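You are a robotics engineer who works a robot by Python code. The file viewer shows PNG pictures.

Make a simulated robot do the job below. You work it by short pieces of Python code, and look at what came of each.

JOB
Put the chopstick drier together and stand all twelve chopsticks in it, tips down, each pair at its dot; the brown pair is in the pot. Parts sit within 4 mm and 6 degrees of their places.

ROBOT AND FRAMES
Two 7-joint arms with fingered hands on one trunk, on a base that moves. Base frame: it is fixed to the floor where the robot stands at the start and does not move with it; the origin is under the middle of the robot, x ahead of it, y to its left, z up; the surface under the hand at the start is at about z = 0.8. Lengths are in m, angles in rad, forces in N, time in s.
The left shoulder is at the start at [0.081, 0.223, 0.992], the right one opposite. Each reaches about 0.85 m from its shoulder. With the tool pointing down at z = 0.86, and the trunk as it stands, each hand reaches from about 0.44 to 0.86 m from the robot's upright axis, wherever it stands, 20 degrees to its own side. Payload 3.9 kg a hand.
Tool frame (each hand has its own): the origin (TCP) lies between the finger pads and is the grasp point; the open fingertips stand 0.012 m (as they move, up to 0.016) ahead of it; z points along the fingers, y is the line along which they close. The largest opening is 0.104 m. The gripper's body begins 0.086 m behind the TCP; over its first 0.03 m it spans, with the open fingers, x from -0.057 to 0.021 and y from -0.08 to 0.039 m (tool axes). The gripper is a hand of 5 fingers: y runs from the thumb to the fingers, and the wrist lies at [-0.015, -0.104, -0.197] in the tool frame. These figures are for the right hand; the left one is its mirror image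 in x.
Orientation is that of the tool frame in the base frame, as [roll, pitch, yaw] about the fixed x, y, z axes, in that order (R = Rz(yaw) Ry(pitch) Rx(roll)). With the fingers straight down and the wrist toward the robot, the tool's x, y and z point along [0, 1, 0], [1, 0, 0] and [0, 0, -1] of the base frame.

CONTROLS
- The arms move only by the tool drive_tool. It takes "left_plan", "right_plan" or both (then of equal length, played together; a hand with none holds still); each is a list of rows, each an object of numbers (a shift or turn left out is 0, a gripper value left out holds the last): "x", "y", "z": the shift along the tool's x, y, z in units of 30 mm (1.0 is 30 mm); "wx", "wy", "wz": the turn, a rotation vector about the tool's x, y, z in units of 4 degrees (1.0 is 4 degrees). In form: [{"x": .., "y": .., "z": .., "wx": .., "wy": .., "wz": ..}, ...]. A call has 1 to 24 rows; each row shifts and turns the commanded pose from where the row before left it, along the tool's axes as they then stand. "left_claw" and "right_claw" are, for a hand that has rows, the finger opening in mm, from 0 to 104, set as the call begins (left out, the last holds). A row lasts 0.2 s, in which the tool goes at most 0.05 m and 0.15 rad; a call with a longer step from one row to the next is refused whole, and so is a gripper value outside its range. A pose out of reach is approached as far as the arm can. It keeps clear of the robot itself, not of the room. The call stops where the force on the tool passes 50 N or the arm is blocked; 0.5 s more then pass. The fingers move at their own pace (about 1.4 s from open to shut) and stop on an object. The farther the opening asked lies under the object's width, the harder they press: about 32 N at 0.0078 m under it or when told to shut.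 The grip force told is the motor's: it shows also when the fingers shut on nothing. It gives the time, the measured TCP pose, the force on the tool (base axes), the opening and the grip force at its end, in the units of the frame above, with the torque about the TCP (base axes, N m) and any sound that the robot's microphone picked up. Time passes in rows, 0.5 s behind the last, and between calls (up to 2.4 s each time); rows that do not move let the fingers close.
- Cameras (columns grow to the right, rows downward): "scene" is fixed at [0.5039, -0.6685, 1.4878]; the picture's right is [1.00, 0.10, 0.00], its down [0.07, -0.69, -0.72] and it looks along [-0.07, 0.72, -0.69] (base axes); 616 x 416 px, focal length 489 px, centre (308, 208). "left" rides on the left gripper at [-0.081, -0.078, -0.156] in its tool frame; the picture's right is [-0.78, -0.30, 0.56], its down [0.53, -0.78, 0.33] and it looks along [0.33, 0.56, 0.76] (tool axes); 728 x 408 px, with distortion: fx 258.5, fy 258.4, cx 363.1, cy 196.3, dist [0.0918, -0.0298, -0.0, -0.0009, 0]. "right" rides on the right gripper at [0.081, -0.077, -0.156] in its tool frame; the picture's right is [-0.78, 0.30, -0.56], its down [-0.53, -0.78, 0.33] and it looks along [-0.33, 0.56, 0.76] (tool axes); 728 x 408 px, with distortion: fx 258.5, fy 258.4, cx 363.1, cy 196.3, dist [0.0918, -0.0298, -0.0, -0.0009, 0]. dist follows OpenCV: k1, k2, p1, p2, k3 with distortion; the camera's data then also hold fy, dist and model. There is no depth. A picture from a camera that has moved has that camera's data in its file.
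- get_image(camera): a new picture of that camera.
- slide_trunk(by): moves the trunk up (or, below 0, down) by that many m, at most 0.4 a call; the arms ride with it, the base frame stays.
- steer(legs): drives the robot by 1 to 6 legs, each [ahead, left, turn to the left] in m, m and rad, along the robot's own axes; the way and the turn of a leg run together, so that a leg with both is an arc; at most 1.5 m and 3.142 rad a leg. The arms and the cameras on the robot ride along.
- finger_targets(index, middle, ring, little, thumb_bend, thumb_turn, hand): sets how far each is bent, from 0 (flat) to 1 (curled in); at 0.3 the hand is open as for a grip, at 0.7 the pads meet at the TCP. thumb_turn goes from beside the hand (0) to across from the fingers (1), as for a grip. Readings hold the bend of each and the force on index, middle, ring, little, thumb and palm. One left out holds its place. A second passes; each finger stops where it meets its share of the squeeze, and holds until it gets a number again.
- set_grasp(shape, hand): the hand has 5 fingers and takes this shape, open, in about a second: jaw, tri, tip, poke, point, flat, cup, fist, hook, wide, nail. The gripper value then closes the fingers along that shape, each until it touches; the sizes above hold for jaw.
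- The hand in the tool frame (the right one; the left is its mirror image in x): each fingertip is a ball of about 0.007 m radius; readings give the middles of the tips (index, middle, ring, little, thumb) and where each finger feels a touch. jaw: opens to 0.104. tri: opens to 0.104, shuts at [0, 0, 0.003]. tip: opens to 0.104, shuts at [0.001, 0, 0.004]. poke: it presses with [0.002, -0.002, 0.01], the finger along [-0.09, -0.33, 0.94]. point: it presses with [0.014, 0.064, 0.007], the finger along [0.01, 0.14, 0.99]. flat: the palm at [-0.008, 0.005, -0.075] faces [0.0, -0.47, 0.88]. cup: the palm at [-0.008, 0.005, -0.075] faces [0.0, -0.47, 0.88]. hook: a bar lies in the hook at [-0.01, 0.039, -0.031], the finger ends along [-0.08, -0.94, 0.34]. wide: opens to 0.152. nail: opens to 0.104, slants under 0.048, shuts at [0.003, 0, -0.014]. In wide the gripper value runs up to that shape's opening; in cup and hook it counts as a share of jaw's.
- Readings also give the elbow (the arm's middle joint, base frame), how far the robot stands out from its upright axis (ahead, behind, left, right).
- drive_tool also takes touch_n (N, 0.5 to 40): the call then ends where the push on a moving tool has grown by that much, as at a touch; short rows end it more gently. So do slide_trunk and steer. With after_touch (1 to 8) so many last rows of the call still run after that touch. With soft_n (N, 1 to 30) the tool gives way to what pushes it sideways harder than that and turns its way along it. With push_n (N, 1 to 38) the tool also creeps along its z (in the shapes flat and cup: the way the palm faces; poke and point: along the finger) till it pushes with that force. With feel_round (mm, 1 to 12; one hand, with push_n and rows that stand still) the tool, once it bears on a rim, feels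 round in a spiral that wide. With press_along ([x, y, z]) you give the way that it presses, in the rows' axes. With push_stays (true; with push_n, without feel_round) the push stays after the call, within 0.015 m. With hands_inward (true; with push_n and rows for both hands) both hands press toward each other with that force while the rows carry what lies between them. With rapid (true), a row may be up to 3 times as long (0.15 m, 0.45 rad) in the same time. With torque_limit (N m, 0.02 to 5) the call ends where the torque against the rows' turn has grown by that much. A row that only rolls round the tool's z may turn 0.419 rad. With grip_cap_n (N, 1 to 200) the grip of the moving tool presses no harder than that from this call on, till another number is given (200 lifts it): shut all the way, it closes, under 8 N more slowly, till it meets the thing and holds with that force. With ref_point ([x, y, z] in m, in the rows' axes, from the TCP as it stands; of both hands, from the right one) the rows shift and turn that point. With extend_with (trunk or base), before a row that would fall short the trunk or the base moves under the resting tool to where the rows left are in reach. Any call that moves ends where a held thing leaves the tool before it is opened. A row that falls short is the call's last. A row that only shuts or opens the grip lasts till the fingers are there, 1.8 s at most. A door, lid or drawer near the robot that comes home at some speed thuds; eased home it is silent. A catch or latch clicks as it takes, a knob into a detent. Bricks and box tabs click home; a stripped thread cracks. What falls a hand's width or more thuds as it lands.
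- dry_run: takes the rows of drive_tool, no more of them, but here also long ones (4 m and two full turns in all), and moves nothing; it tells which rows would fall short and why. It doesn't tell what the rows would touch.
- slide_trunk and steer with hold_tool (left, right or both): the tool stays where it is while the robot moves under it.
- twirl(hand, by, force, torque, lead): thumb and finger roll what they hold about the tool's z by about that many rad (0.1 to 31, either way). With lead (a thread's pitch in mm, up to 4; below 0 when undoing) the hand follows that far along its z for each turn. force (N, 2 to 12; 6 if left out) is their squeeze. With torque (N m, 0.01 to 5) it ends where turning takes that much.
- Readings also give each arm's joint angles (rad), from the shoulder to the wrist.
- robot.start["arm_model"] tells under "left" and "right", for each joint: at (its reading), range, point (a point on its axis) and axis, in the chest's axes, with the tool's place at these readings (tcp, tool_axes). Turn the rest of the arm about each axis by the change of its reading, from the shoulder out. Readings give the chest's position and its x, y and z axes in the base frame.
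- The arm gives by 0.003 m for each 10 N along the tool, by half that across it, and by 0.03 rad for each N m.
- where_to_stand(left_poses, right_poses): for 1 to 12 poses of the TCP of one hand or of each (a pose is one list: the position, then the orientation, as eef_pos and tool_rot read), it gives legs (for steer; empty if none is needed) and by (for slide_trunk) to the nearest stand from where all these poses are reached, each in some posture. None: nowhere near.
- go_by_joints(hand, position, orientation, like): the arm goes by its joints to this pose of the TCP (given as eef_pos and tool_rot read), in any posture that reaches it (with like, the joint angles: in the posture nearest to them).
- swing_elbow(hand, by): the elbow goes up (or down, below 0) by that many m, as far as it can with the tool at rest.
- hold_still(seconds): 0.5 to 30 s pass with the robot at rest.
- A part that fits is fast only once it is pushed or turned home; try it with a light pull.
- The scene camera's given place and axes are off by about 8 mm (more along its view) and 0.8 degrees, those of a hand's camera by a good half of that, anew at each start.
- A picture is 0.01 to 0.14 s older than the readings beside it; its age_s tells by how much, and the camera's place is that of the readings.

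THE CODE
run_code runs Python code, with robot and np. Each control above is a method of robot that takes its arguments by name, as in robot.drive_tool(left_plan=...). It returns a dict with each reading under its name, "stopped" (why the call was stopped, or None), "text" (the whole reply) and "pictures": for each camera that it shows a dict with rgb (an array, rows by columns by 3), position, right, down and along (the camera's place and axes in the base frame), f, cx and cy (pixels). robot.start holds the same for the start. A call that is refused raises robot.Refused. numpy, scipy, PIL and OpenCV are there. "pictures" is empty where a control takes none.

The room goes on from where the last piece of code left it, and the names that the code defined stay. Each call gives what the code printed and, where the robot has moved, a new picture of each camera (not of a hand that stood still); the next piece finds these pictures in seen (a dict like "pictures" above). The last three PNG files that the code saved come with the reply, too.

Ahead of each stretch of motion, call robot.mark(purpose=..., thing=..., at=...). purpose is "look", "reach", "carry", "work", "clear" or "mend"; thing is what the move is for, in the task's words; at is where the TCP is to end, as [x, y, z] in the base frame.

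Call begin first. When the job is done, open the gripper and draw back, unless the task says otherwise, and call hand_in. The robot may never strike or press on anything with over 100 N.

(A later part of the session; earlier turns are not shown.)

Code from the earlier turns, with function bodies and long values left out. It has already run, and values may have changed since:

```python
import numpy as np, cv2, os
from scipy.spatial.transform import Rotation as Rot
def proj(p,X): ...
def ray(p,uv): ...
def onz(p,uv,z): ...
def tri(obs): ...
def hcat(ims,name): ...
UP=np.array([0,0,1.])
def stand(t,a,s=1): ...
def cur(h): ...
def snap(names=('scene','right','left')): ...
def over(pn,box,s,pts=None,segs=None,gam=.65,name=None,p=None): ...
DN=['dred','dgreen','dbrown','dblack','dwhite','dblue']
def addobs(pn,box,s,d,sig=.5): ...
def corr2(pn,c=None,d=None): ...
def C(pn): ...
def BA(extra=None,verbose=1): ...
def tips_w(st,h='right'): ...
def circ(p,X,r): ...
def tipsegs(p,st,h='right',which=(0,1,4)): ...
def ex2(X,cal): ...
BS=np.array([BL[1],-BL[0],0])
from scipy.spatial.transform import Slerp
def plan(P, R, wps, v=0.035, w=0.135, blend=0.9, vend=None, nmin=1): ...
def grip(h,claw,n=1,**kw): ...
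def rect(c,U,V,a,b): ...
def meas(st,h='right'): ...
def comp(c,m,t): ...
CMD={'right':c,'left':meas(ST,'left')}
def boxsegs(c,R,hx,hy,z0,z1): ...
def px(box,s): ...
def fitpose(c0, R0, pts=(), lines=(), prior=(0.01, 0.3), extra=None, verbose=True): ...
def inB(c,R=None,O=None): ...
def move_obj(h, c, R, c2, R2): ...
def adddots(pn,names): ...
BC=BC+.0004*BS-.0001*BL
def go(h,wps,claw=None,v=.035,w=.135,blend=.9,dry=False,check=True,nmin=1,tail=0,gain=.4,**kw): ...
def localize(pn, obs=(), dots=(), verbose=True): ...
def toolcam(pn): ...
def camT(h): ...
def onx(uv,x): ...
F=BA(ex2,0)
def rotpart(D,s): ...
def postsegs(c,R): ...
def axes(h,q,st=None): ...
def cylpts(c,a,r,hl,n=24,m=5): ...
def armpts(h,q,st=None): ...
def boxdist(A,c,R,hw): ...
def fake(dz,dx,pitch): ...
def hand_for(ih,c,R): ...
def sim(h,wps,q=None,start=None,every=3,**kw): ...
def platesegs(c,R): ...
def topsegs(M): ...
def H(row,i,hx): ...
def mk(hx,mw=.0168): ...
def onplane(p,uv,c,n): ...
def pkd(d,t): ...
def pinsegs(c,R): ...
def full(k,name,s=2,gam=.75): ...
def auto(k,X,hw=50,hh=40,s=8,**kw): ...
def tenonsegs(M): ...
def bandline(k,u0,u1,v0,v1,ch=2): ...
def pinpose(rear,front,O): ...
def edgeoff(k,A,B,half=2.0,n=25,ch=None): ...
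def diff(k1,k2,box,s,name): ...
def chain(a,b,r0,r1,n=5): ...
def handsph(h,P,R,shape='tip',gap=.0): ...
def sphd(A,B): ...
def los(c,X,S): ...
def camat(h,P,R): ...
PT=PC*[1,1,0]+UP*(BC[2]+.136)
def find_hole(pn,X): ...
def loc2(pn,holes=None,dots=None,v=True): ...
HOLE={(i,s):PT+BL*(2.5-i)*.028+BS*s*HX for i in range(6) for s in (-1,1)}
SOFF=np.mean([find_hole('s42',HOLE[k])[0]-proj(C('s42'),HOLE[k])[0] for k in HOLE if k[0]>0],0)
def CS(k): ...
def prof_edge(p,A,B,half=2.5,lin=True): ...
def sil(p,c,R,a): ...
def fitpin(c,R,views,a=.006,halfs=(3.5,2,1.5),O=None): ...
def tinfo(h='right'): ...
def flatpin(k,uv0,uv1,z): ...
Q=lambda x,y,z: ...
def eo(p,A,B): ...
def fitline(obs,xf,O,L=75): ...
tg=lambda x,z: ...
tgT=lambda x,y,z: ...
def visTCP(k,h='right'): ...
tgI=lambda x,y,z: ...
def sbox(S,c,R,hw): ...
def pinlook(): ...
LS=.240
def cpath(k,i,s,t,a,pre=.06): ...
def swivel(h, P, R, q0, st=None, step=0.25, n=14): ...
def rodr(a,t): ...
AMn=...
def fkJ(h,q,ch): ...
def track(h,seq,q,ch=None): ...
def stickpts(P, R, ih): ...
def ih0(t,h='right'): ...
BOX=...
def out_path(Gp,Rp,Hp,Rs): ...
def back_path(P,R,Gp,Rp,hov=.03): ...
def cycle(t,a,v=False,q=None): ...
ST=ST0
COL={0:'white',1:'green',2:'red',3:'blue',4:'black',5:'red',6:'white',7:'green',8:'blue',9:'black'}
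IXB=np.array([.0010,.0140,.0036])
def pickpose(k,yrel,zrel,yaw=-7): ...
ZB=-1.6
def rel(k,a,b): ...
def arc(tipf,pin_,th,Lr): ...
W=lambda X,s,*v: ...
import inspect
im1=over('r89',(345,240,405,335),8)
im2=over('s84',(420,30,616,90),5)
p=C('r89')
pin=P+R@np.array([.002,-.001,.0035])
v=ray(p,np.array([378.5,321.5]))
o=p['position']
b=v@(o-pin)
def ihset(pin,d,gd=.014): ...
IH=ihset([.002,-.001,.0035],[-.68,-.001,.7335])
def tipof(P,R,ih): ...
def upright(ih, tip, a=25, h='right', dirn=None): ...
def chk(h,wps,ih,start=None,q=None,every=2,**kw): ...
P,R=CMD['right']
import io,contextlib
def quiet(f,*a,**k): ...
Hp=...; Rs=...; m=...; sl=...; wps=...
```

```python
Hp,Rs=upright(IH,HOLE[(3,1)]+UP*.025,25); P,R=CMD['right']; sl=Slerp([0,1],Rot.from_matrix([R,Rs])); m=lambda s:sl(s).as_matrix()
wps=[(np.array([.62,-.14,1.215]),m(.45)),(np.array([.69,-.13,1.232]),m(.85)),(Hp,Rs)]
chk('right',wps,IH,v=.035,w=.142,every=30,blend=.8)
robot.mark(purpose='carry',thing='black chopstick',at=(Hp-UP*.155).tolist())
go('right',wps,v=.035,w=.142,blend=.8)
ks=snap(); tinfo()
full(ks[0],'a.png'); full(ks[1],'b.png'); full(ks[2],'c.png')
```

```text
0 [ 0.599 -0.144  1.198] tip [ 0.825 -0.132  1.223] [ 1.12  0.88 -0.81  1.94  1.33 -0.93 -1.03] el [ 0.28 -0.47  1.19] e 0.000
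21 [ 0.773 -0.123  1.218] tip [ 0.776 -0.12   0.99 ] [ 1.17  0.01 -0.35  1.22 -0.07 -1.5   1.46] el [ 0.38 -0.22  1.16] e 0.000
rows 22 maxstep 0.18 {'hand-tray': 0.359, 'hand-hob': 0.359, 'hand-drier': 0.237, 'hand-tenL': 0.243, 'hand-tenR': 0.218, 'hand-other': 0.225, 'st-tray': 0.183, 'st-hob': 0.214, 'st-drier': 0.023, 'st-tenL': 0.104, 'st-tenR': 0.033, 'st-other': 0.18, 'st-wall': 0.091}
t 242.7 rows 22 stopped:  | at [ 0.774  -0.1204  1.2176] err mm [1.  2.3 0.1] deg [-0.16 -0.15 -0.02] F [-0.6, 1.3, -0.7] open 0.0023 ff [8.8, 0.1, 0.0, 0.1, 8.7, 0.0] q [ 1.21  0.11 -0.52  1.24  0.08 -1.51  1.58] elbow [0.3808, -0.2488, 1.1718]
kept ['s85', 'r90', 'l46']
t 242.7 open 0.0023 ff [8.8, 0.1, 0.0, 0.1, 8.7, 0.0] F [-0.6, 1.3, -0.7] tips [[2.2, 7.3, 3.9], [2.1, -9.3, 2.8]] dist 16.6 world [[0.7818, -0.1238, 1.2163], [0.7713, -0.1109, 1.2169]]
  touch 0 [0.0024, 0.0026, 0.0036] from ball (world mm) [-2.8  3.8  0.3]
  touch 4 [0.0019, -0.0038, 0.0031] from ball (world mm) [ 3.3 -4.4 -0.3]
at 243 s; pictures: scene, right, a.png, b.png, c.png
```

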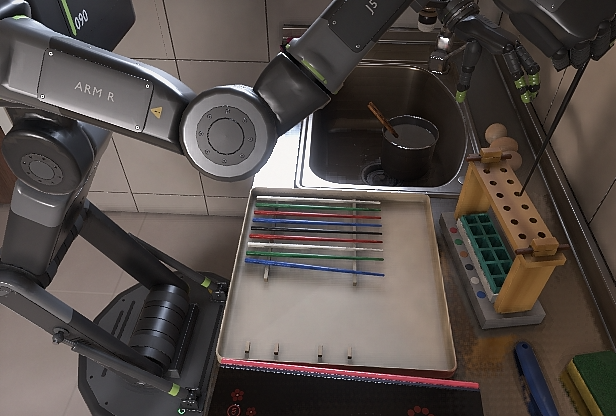

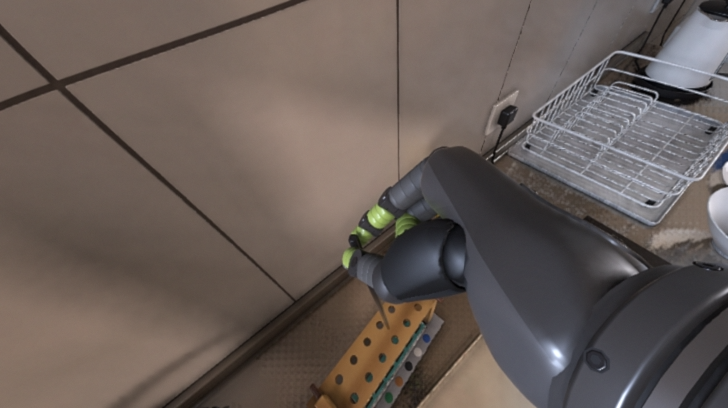

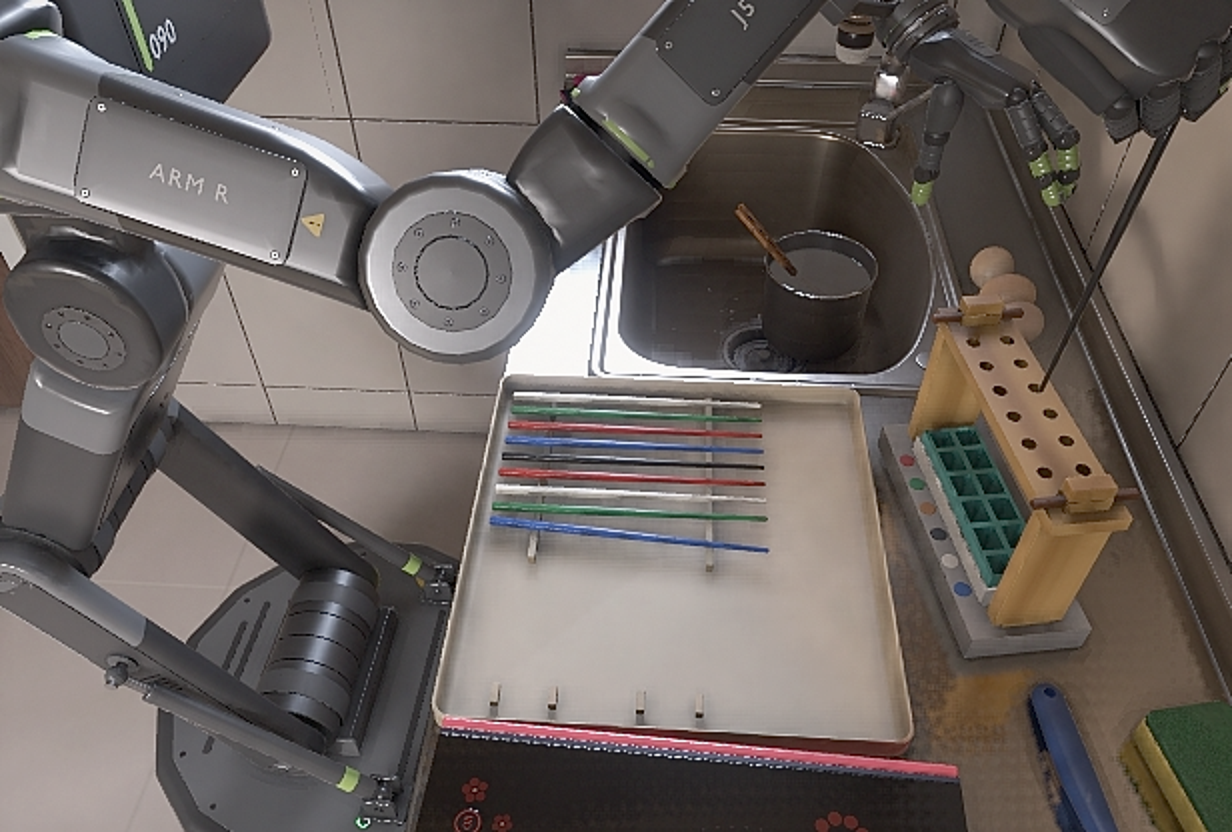

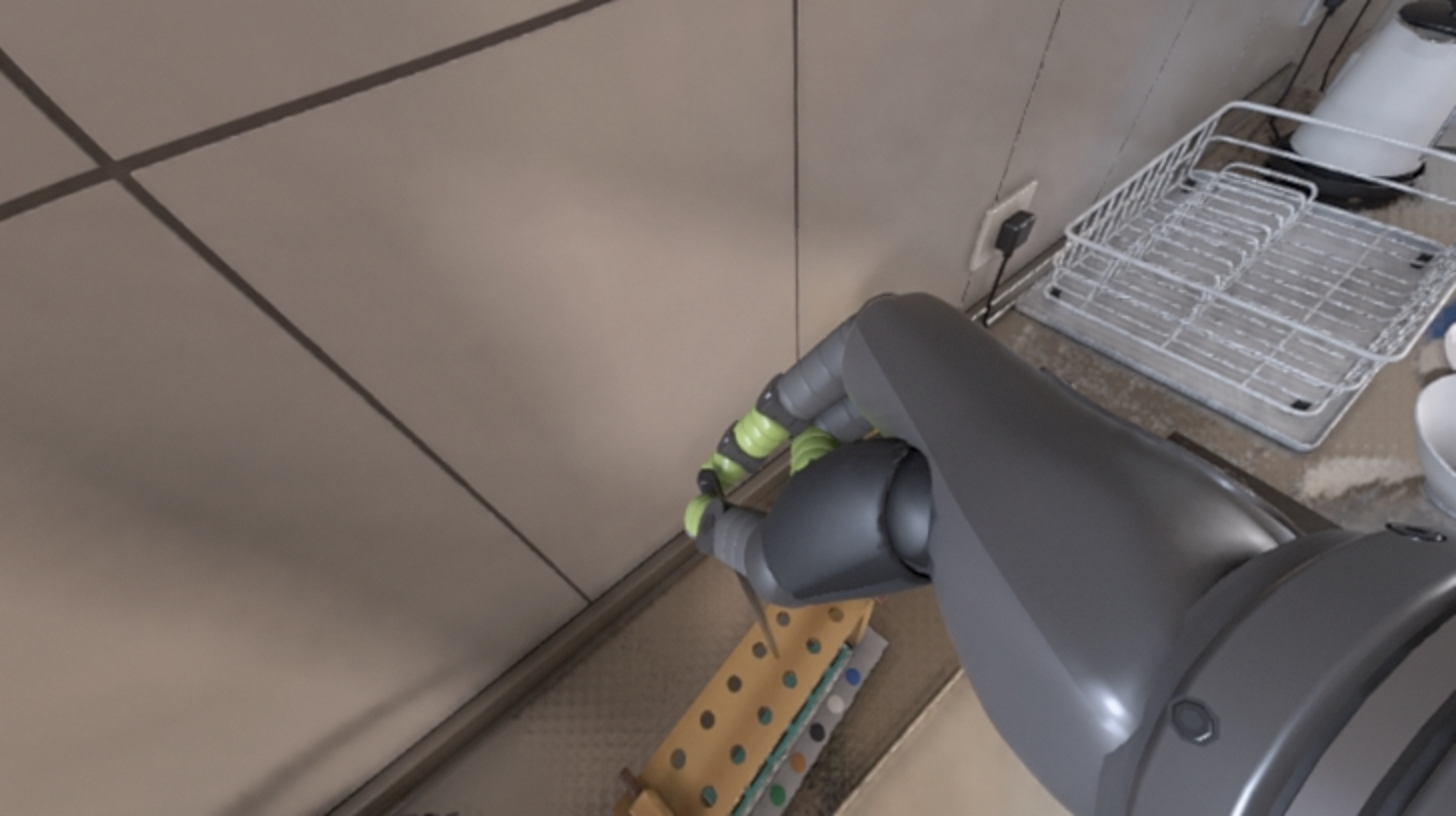

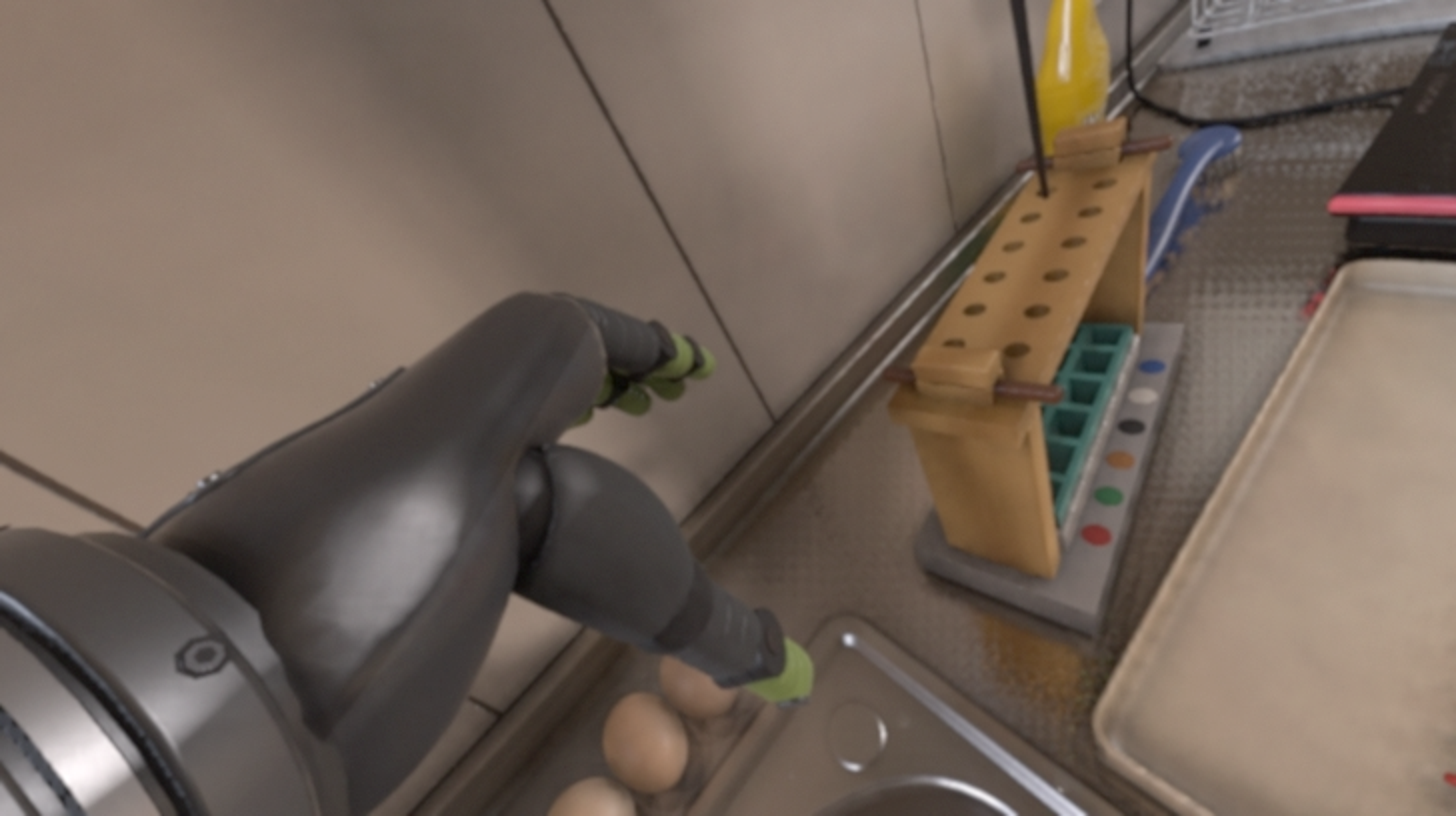

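```python
print(DN, SOFF)
loc2('l46',holes=[k for k in HOLE if k not in [(5,1),(0,1)]])
loc2('r90',holes=[k for k in HOLE if k not in [(5,1),(5,-1),(4,-1)]],dots=['dgreen','dbrown','dblack','dwhite','dblue'] if 'dgreen' in DN else None)
Xt=tipof(*cur('right'),IH)
sg=[s for k in HOLE for s in circ(HOLE[k],.00515)] if False else None
```

```text
['dred', 'dgreen', 'dbrown', 'dblack', 'dwhite', 'dblue'] [ 0.5762 -0.5494]
(0, -1) [0.2 1.3] 114; (1, -1) [ 0.1 -0.3] 82; (1, 1) [ 0.  -0.6] 79; (2, -1) [ 0.1 -0.1] 80; (2, 1) [-0.2 -0.1] 82; (3, -1) [ 0.1 -0.3] 81; (3, 1) [-0.4  0.1] 82; (4, -1) [ 0.3 -0.4] 86; (4, 1) [-0.6 -0.1] 80; (5, -1) [ 1.4 -0.4] 71; l46 15 pose fix [-1.  -1.2 -1.  -0.6 -3.9 -2.2] res 4.8
(0, 1) [-0.4  1.1] 101; (1, -1) [ 0.1 -0. ] 77; (1, 1) [-0.1 -0.1] 84; (2, -1) [ 0.2 -0. ] 77; (2, 1) [-0.2  0. ] 82; (3, -1) [ 0.3 -0. ] 90; (3, 1) [-0.1 -0.1] 89; (4, 1) [-0.1 -0.1] 84; r90 12 pose fix [ 0.4  0.7 -0.2 -1.6 -0.3 -0.7] res 3.6
(p, X, r)
at 243 s; pictures: none, as the robot has not moved
```

```python
def view3(ks,X,pts=None,segs=None,name='a.png',hw=24,hh=34,s=10):
    ims=[]
    for k in ks:
        p=CS(k); u,v=proj(p,X)[0]; box=(int(u-hw),int(v-hh),int(u+hw),int(v+hh)); ims.append(over(k,box,s,pts=pts,segs=segs,p=p)); print(k,box)
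    hcat(ims,name)
view3(['s85','l46','r90'],Xt,pts=HOLE)
```

```text
s85 (507, 160, 555, 228)
l46 (477, 69, 525, 137)
r90 (352, 286, 400, 354)
at 243 s; pictures: a.png
```

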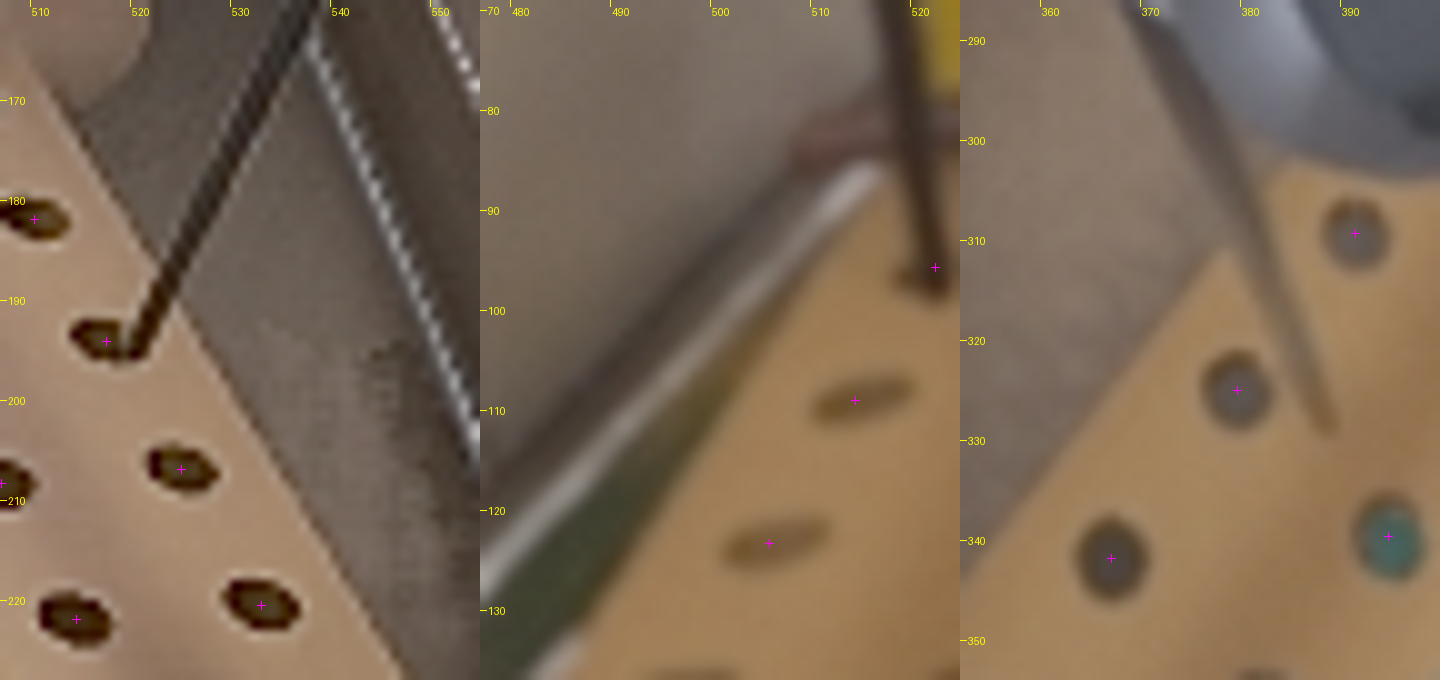

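```python
X,res=tri([(CS('s85'),np.array([520.3,195.3])),(C('l46'),np.array([522.4,98.])),(C('r90'),np.array([388.4,328.7]))])
print(X,res.round(2),inB(X,O=HOLE[(3,1)]))
Pv,Rv=visTCP('r90'); pin=Pv+Rv@np.array([.002,-.001,.0035]); print('pin',pin,inB(pin,O=HOLE[(3,1)]),np.linalg.norm(pin-X),'cur',cur('right')[0],CMD['right'][0])
d=(X-pin)/np.linalg.norm(X-pin); print(Rv.T@d)
a=over('s85',(500,40,616,210),5,segs=[(pin,X)],p=CS('s85')); b=over('l46',(480,0,560,110),7,segs=[(pin,X)]); hcat([a,b],'a.png')
```

```text
[ 0.7594 -0.1241  0.9925] [-0.03 -0.15  0.06  0.1   0.04 -0.16] [-16.8  -1.3  27.2]
pin [ 0.7732 -0.1173  1.2182] [ -1.9   2.7 252.9] 0.22620108540403847 cur [ 0.774  -0.1204  1.2176] [ 0.7734 -0.1218  1.2175]
[-0.7271 -0.0157  0.6864]
at 243 s; pictures: a.png
```

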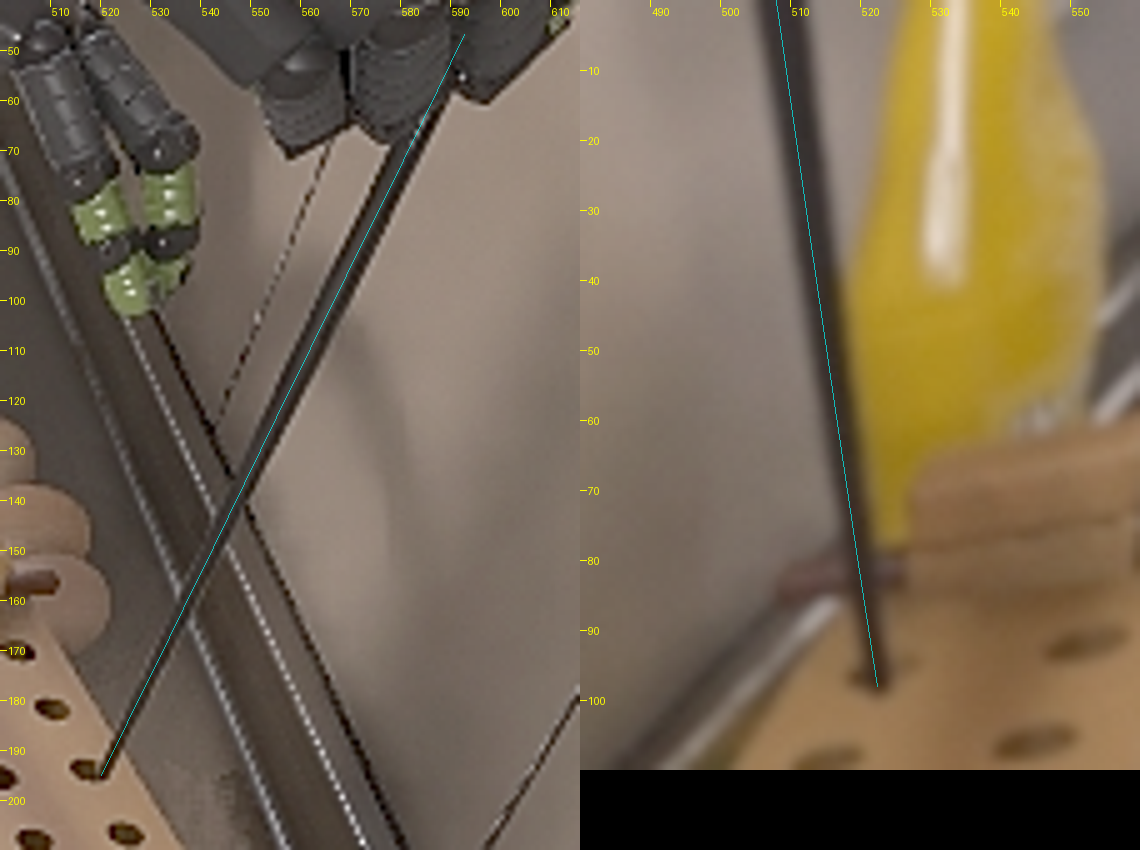

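```python
def rot_between(a,b):
    a=a/np.linalg.norm(a); b=b/np.linalg.norm(b); ax=np.cross(a,b); s=np.linalg.norm(ax)
    return Rot.from_rotvec(ax/(s+1e-12)*np.arctan2(s,a@b)).as_matrix()
def dirfor(hk): 
    v=-UP*.14-BS*hk[1]*.0015; return v/np.linalg.norm(v)
def aim(h,tip,d,hk,above):
    # commanded pose that puts the stick (tip, d) on the hole's line with its tip `above` over the plate
    dt=dirfor(hk); D=rot_between(d,dt); P,R=CMD[h]; T=HOLE[hk]-dt*above
    return T+D@(P-tip),D@R
hk=(3,1); W=aim('right',X,d,hk,.006); print(W[0]-CMD['right'][0])
go('right',[W],v=.015,w=.04,blend=.6)
ks=snap(); 
def locall(ks,skipL=(),skipR=()):
    for k in ks:
        if k[0]=='l': loc2(k,holes=[x for x in HOLE if x not in list(skipL)+[(0,1),(0,-1)]],v=False)
        if k[0]=='r': loc2(k,holes=[x for x in HOLE if x not in list(skipR)],v=False)
locall(ks,[(3,1),(4,1),(5,1)],[(3,1),(4,1),(5,1),(5,-1),(4,-1)])
view3(ks,HOLE[hk]+UP*.006,pts=HOLE)
```

```text
[ 0.0049 -0.0018 -0.0208]
t 243.8 rows 3 stopped:  | at [ 0.7771 -0.1246  1.1978] err mm [-1.2 -1.   1.1] deg [ 0.3   0.09 -0.05] F [0.5, 0.3, -1.4] open 0.0023 ff [8.7, 0.0, 0.0, 0.1, 8.7, 0.0] q [ 1.14  0.13 -0.51  1.28  0.06 -1.43  1.62] elbow [0.3768, -0.2529, 1.1492]
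kept ['s86', 'r91', 'l47']
r91 10 pose fix [ 0.2  1.  -0.5 -1.3 -1.5 -1. ] res 4.5
l47 12 pose fix [-2.2 -1.8 -2.8 -0.5 -3.7 -2.4] res 1.3
s86 (502, 170, 550, 238)
r91 (364, 294, 412, 362)
l47 (481, 84, 529, 152)
at 244 s; pictures: scene, right, a.png
```

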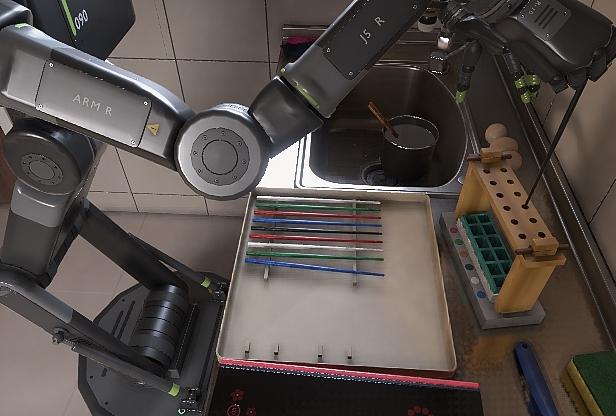

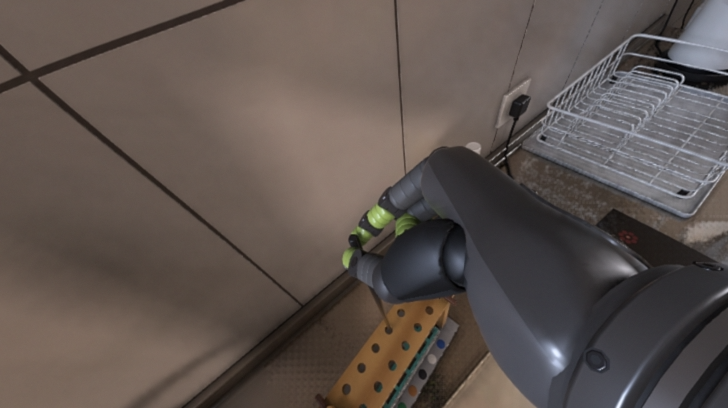

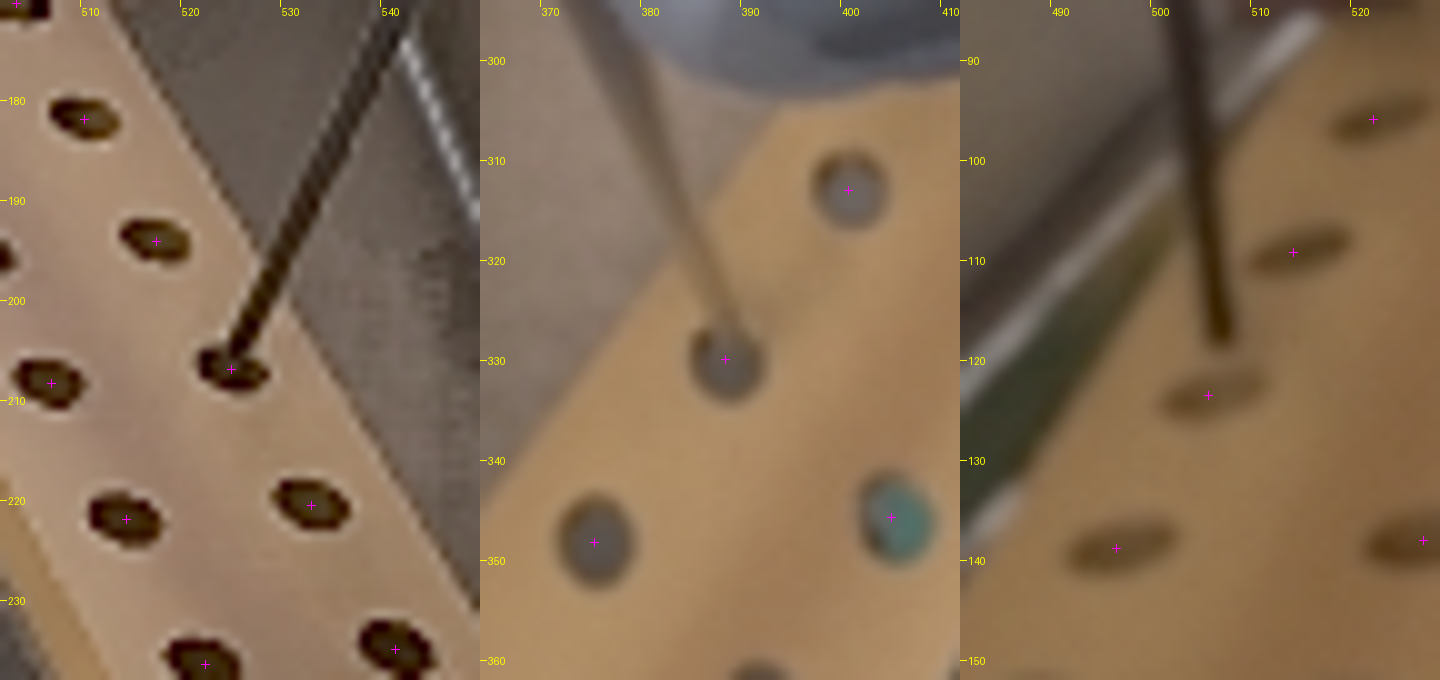

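```python
def fitstick(ks,uvs,hk,h='right',pint=np.array([.002,-.001,.0035])):
    X,res=tri([(CS(k),np.array(uv,float)) for k,uv in zip(ks,uvs) if uv is not None])
    kh=[k for k in ks if k[0]==h[0]][0]; Pv,Rv=visTCP(kh,h); pin=Pv+Rv@pint; L=np.linalg.norm(pin-X); d=(X-pin)/L
    print('tip',inB(X,O=HOLE[hk]),'res',res.round(1),'pin',inB(pin,O=HOLE[hk]),'L %.4f'%L,'in hand',(Rv.T@d).round(3),'t %.1f'%np.degrees(np.arcsin((Rv.T@d)[2])))
    return X,d,L
X,d,L=fitstick(ks,[(525.2,205.5),None,(507.2,118.3)],hk)
X,d,L=fitstick(ks,[(525.2,205.5),(389.5,328.7),(507.2,118.3)],hk)
print(PT[2]-(BC[2]-.003))
```

```text
tip [-1.6 -1.5  5.2] res [ 0.4 -0.2  0.3  0.2] pin [  3.1  -2.2 232.7] L 0.2275 in hand [-0.732 -0.015  0.681] t 42.9
tip [-1.5 -1.5  5.2] res [ 0.5 -0.2  0.2  0.2  0.2  0.2] pin [  3.1  -2.2 232.7] L 0.2275 in hand [-0.732 -0.014  0.681] t 43.0
0.139
at 244 s; pictures: none, as the robot has not moved
```

```python
W1=aim('right',X,d,hk,.002); W2=aim('right',X,d,hk,-.015); W3=aim('right',X,d,hk,-.128)
go('right',[(*W1,.004),(*W2,.009),(*W3,.024)],w=.04,blend=.6)
ks=snap(); tinfo()
locall(ks,[(3,1),(4,1),(5,1)],[(3,1),(4,1),(5,1),(5,-1),(4,-1)])
a=over(ks[0],(440,90,600,330),4,p=CS(ks[0])); b=over(ks[2],(440,0,620,280),3); hcat([a,b],'a.png')
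```

```text
t 246.3 rows 9 stopped:  | at [ 0.7766 -0.1221  1.0636] err mm [ 1.2  0.1 -0.4] deg [0.09 0.14 0.01] F [0.1, -0.9, 0.7] open 0.0023 ff [8.6, 0.2, 0.0, 0.0, 8.8, 0.1] q [ 0.9   0.15 -0.56  1.27 -0.05 -1.2   1.73] elbow [0.3349, -0.2604, 1.0817]
kept ['s87', 'r92', 'l48']
t 246.3 open 0.0023 ff [8.6, 0.2, 0.0, 0.0, 8.8, 0.1] F [0.1, -0.9, 0.7] tips [[2.2, 7.3, 3.9], [2.1, -9.3, 2.8]] dist 16.6 world [[0.7844, -0.1254, 1.0626], [0.7739, -0.1126, 1.0631]]
  touch 0 [0.0022, 0.0031, 0.0048] from ball (world mm) [-2.   3.8 -0.7]
  touch 4 [0.0015, -0.0037, 0.0026] from ball (world mm) [ 2.9 -4.8 -0.2]
r92 10 pose fix [ 0.7  1.1 -0.8 -1.  -0.6 -1.7] res 8.0
l48 12 pose fix [-1.6 -1.9 -3.8 -0.4 -3.8 -2.1] res 3.3
at 246 s; pictures: scene, right, a.png
```

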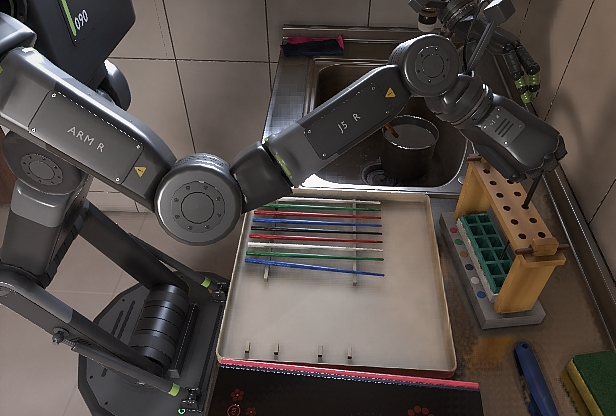

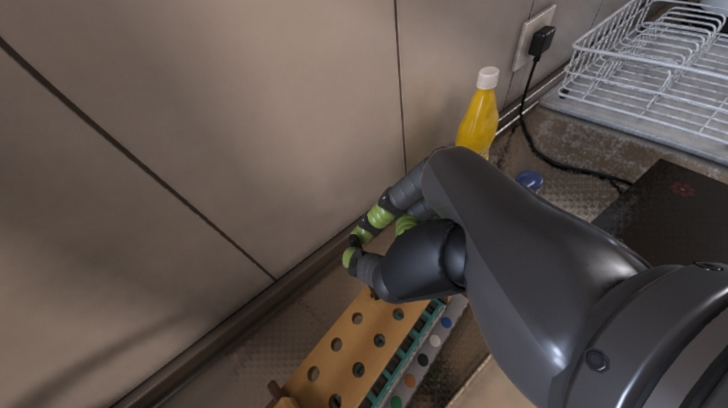

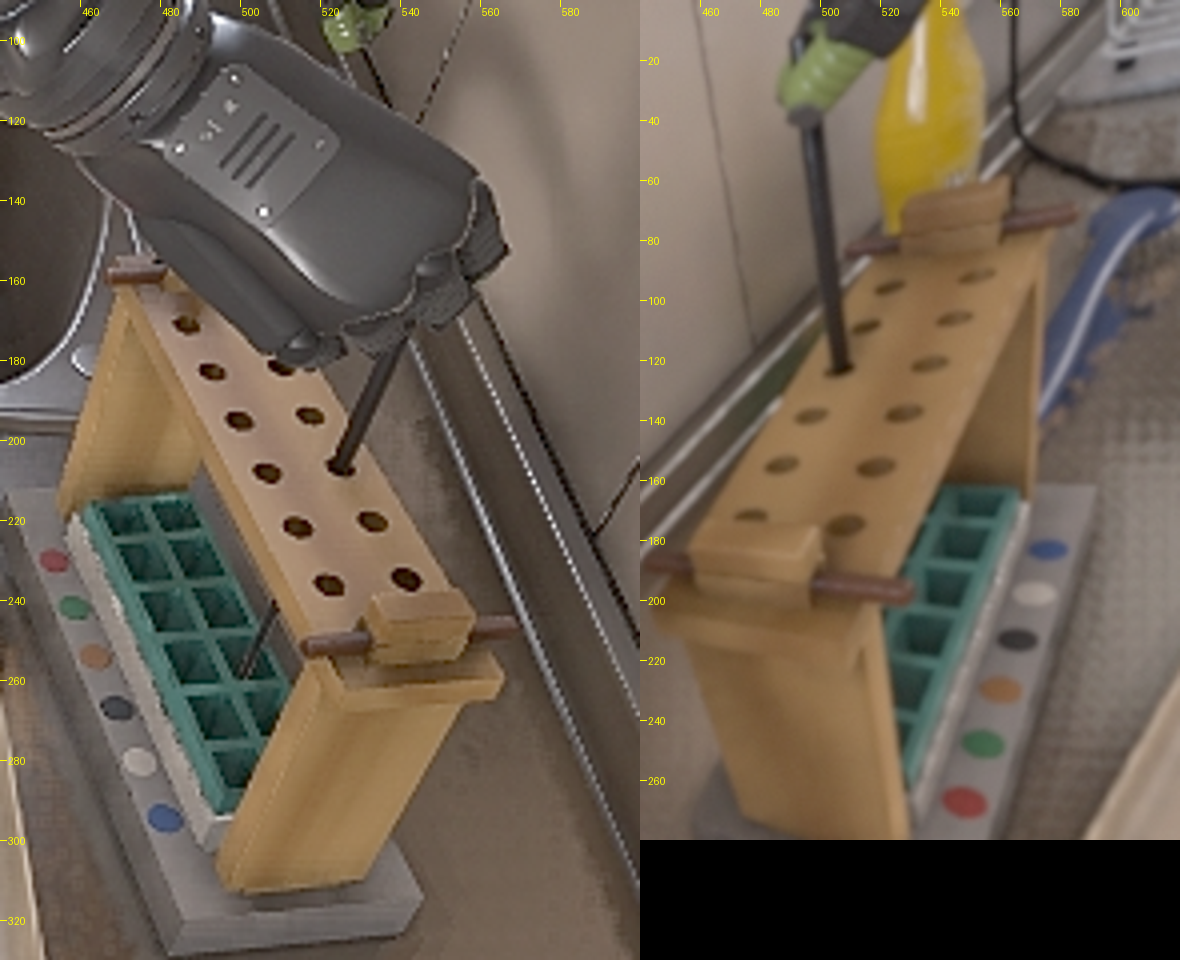

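```python
P,R=CMD['right']
go('right',[(P-UP*.015,R)],v=.003,blend=0,touch_n=2.5)
tinfo(); print(CMD['right'][0], 'tip z est',cur('right')[0][2]-.2275-.0013)
ks=snap(['left']); locall(ks,[(3,1),(4,1),(5,1)])
over(ks[0],(440,0,620,280),3,name='a.png')
```

```text
t 248.5 rows 5 stopped: stopped in row 5 (right hand): the force on the tool changed by as much as was asked; the commanded pose now l | at [ 0.7753 -0.1219  1.0508] err mm [-0.6  0.3  2. ] deg [0.12 0.13 0.09] F [0.2, -0.4, 2.1] open 0.0024 ff [9.1, 0.1, 0.0, 0.0, 9.1, 0.0] q [ 0.89  0.16 -0.58  1.26 -0.05 -1.17  1.75] elbow [0.3331, -0.2629, 1.0786]
t 248.5 open 0.0024 ff [9.1, 0.1, 0.0, 0.0, 9.1, 0.0] F [0.2, -0.4, 2.1] tips [[2.0, 7.8, 3.8], [0.9, -9.8, 2.2]] dist 17.7 world [[0.7833, -0.1257, 1.0497], [0.7713, -0.1127, 1.0498]]
  touch 0 [0.0019, 0.0032, 0.0038] from ball (world mm) [-2.8  3.7 -0.1]
  touch 4 [0.0003, -0.0028, 0.0024] from ball (world mm) [ 3.9 -5.8 -0.5]
[ 0.7759 -0.1222  1.0508] tip z est 0.822
kept ['l49']
l49 12 pose fix [-1.8 -2.1 -2.8 -0.4 -3.6 -2.3] res 2.8
at 248 s; pictures: scene, right, a.png
```

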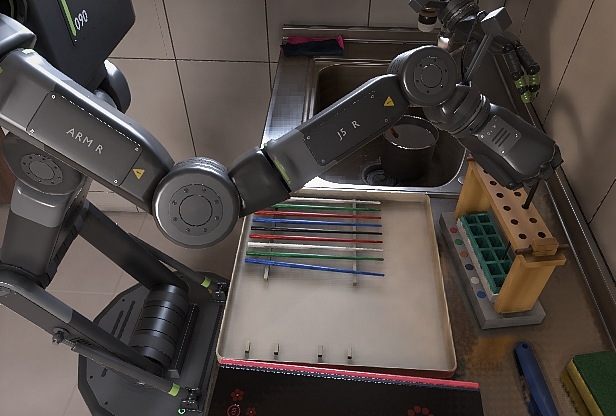

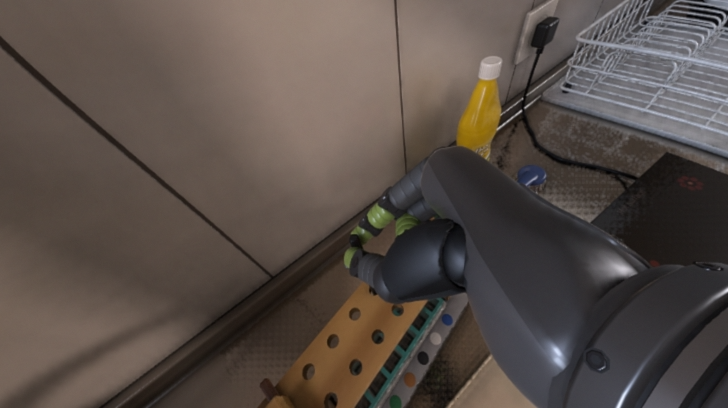

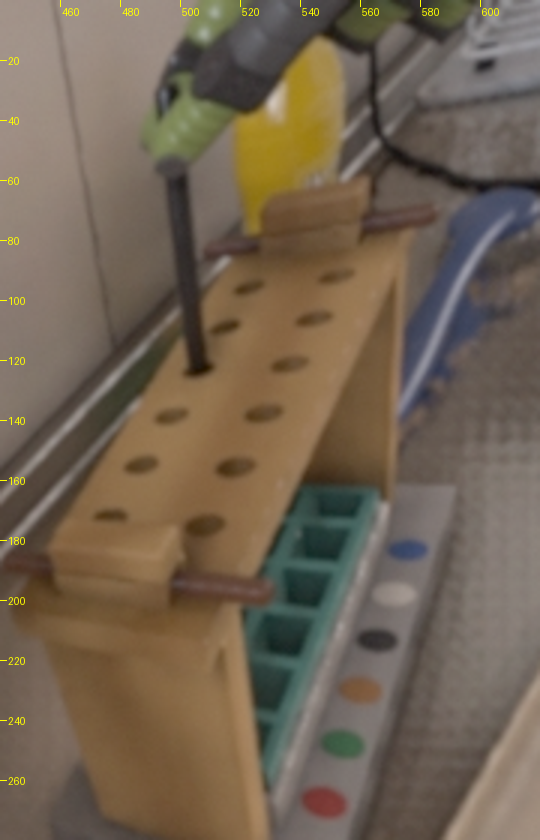

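```python
ks=snap(['scene']); sk=ks[0]
print({k:(F['end%d'%k].round(4).tolist(),F['tip%d'%k].round(4).tolist()) for k in range(10)},COL,IXB,ZB)
pts={f'{n}{k}':F[f'{n}{k}'] for n in('end','tip') for k in range(10)}
a=over(sk,(235,190,305,290),9,pts=pts); b=over(sk,(340,190,400,290),9,pts=pts); hcat([a,b],'a.png')
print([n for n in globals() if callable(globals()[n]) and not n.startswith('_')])
```

```text
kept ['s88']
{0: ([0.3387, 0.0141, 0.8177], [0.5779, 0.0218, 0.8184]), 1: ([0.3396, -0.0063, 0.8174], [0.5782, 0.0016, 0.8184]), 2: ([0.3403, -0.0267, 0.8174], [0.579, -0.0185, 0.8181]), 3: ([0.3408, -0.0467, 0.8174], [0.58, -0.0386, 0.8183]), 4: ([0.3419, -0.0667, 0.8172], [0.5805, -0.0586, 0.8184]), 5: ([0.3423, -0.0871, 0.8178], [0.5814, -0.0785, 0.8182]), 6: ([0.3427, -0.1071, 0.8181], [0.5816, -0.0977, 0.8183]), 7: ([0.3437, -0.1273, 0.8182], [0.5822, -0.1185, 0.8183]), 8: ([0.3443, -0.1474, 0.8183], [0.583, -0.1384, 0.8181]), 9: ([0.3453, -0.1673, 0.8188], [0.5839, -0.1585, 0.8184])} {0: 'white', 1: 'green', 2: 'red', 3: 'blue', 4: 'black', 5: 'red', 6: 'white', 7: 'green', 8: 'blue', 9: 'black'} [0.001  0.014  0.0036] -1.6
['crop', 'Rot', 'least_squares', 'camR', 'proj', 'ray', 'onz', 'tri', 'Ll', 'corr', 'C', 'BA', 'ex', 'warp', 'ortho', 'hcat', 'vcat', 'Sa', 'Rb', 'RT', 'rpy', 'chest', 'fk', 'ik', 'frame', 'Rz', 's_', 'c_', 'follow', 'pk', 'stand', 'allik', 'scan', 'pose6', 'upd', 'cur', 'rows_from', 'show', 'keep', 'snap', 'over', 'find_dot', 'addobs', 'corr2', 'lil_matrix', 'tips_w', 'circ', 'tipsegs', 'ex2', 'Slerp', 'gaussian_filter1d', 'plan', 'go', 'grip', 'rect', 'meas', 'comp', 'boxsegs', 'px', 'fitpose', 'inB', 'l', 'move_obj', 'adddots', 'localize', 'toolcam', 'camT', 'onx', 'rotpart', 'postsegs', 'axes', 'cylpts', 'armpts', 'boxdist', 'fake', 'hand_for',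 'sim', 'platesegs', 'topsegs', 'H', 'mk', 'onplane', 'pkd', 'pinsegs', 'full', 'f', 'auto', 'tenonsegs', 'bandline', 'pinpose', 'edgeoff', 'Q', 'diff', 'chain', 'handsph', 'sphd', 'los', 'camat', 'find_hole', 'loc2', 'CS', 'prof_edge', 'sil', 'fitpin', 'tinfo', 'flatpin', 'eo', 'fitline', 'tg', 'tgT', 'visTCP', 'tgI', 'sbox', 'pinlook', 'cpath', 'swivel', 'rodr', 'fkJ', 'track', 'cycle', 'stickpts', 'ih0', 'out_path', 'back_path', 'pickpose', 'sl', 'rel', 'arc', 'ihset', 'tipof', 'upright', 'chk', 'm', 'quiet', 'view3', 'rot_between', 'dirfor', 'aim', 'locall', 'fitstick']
at 248 s; pictures: a.png
```

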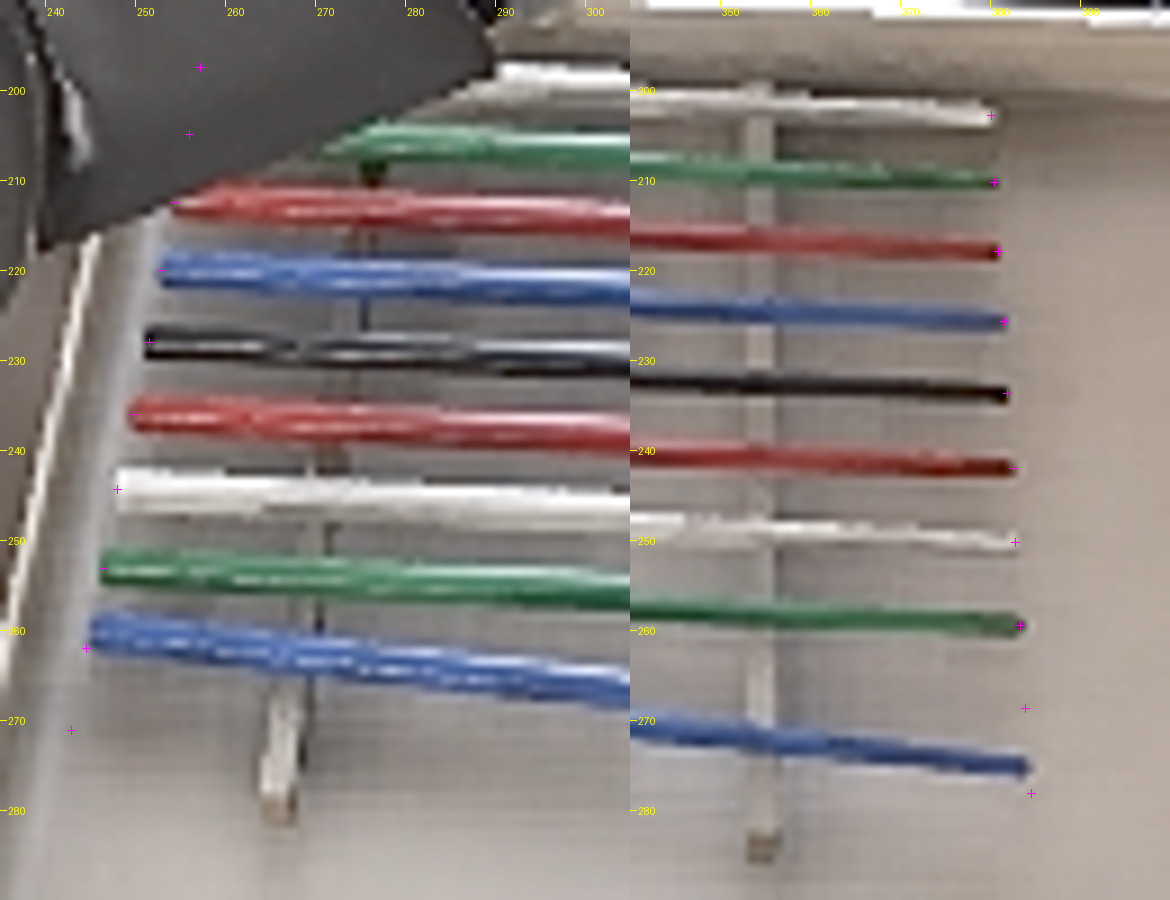

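```python
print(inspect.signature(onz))
F['end8']=onz(C(sk),np.array([245.0,260.0]),.8183); F['tip8']=onz(C(sk),np.array([384.2,275.3]),.8183); print(F['end8'],F['tip8'],np.linalg.norm(F['end8']-F['tip8']))
STOOD=[(3,1)]
def stoodsph():
    return np.array([np.r_[HOLE[k]+UP*z,.004+.03*z] for k in STOOD for z in np.linspace(0,.098,21)])
def chk(h,wps,ih,start=None,q=None,every=2,skip=0,**kw):
    P,R=start or CMD[h]; seq=plan(P,R,wps,**kw); q=np.array(ST[h+'_joint angles']) if q is None else q
    tr=track(h,seq,q); o='left' if h=='right' else 'right'; So=handsph(o,*cur(o),shape='jaw',gap=.1); mn={}; qq=q; mx=0; SS=stoodsph(); me=0
    for i,((Pi,Ri),(qi,e,el,wr)) in enumerate(zip(seq,tr)):
        S=handsph(h,Pi,Ri,gap=.015 if ih is None else .002); mx=max(mx,np.abs(qi-qq).max()); qq=qi; me=max(me,e)
        c={'hand-'+b:sbox(S,*BOX[b]) for b in BOX}; c['hand-other']=sphd(S,So)
        if i>=skip: c['hand-stood']=sphd(S,SS)
        if ih is not None:
            K=stickpts(Pi,Ri,ih); c.update({'st-'+b:sbox(K,*BOX[b]) for b in BOX}); c['st-other']=sphd(K,So); c['st-wall']=.92-K[:,0].max(); 
            s=np.linspace(0,1,60)[:,None]; c['st-stood']=sphd(K[0]*(1-s)+K[-1]*s,SS)
        for k,v in c.items(): mn[k]=min(mn.get(k,9),float(np.min(v)))
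        if i%every==0 or i==len(seq)-1: print(i,Pi.round(3),'tip',None if ih is None else tipof(Pi,Ri,ih).round(3),qi.round(2),'el',el.round(2),'e %.3f'%e)
    print('rows',len(seq),'maxstep %.2f err %.3f'%(mx,me),{k:round(v,3) for k,v in mn.items()}); return qq
def back_path(P,R,Gp,Rp):
    sl=Slerp([0,1],Rot.from_matrix([R,Rp])); m=lambda s:sl(s).as_matrix(); y=lambda f:P[1]*(1-f)+Gp[1]*f
    dz=R[:,2]*[1,1,0]; dz/=np.linalg.norm(dz)
    return [(np.r_[(P-dz*.012)[:2],max(P[2]+.02,1.088)],R,.022),(np.array([P[0]-.10,y(.2),1.12]),m(.15)),(np.array([.53,y(.6),1.03]),m(.58)),(np.array([.42,y(.95),.915]),m(.92)),(Gp,Rp,.035)]
Gp,Rp=pickpose(8,8,16+ZB); print(Gp)
P,R=CMD['right']; print(np.degrees(np.linalg.norm(Rot.from_matrix(R.T@Rp).as_rotvec())))
wps=back_path(P,R,Gp,Rp); chk('right',wps,None,v=.047,w=.146,blend=.8,every=3,skip=2)
go('right',wps,v=.047,w=.146,blend=.8,dry=True)
```

```text
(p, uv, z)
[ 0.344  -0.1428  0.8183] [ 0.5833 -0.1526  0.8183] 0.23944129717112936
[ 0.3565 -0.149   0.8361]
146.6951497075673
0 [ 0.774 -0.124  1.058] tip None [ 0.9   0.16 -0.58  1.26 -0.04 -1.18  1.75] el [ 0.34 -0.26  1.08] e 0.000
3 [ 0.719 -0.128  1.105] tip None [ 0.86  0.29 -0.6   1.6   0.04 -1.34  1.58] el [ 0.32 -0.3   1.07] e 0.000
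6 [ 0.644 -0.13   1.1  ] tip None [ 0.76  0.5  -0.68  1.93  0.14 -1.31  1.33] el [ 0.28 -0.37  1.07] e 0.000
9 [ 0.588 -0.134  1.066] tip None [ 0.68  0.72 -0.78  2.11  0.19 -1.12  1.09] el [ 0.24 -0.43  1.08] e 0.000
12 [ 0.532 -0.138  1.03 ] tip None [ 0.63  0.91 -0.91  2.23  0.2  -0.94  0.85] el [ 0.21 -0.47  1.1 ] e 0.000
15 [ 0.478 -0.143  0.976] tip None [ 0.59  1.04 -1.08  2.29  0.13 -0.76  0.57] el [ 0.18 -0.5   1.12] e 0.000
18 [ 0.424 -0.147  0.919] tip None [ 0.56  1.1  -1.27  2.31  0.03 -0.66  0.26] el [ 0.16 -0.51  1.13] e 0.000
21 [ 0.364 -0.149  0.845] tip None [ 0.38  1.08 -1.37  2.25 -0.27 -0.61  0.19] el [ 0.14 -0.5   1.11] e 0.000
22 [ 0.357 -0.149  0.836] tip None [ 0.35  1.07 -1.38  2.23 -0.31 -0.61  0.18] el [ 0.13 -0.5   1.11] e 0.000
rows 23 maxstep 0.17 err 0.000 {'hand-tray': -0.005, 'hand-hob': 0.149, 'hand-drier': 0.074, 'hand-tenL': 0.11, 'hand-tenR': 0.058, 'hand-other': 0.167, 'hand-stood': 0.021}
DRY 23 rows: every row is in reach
at 248 s; pictures: scene
```

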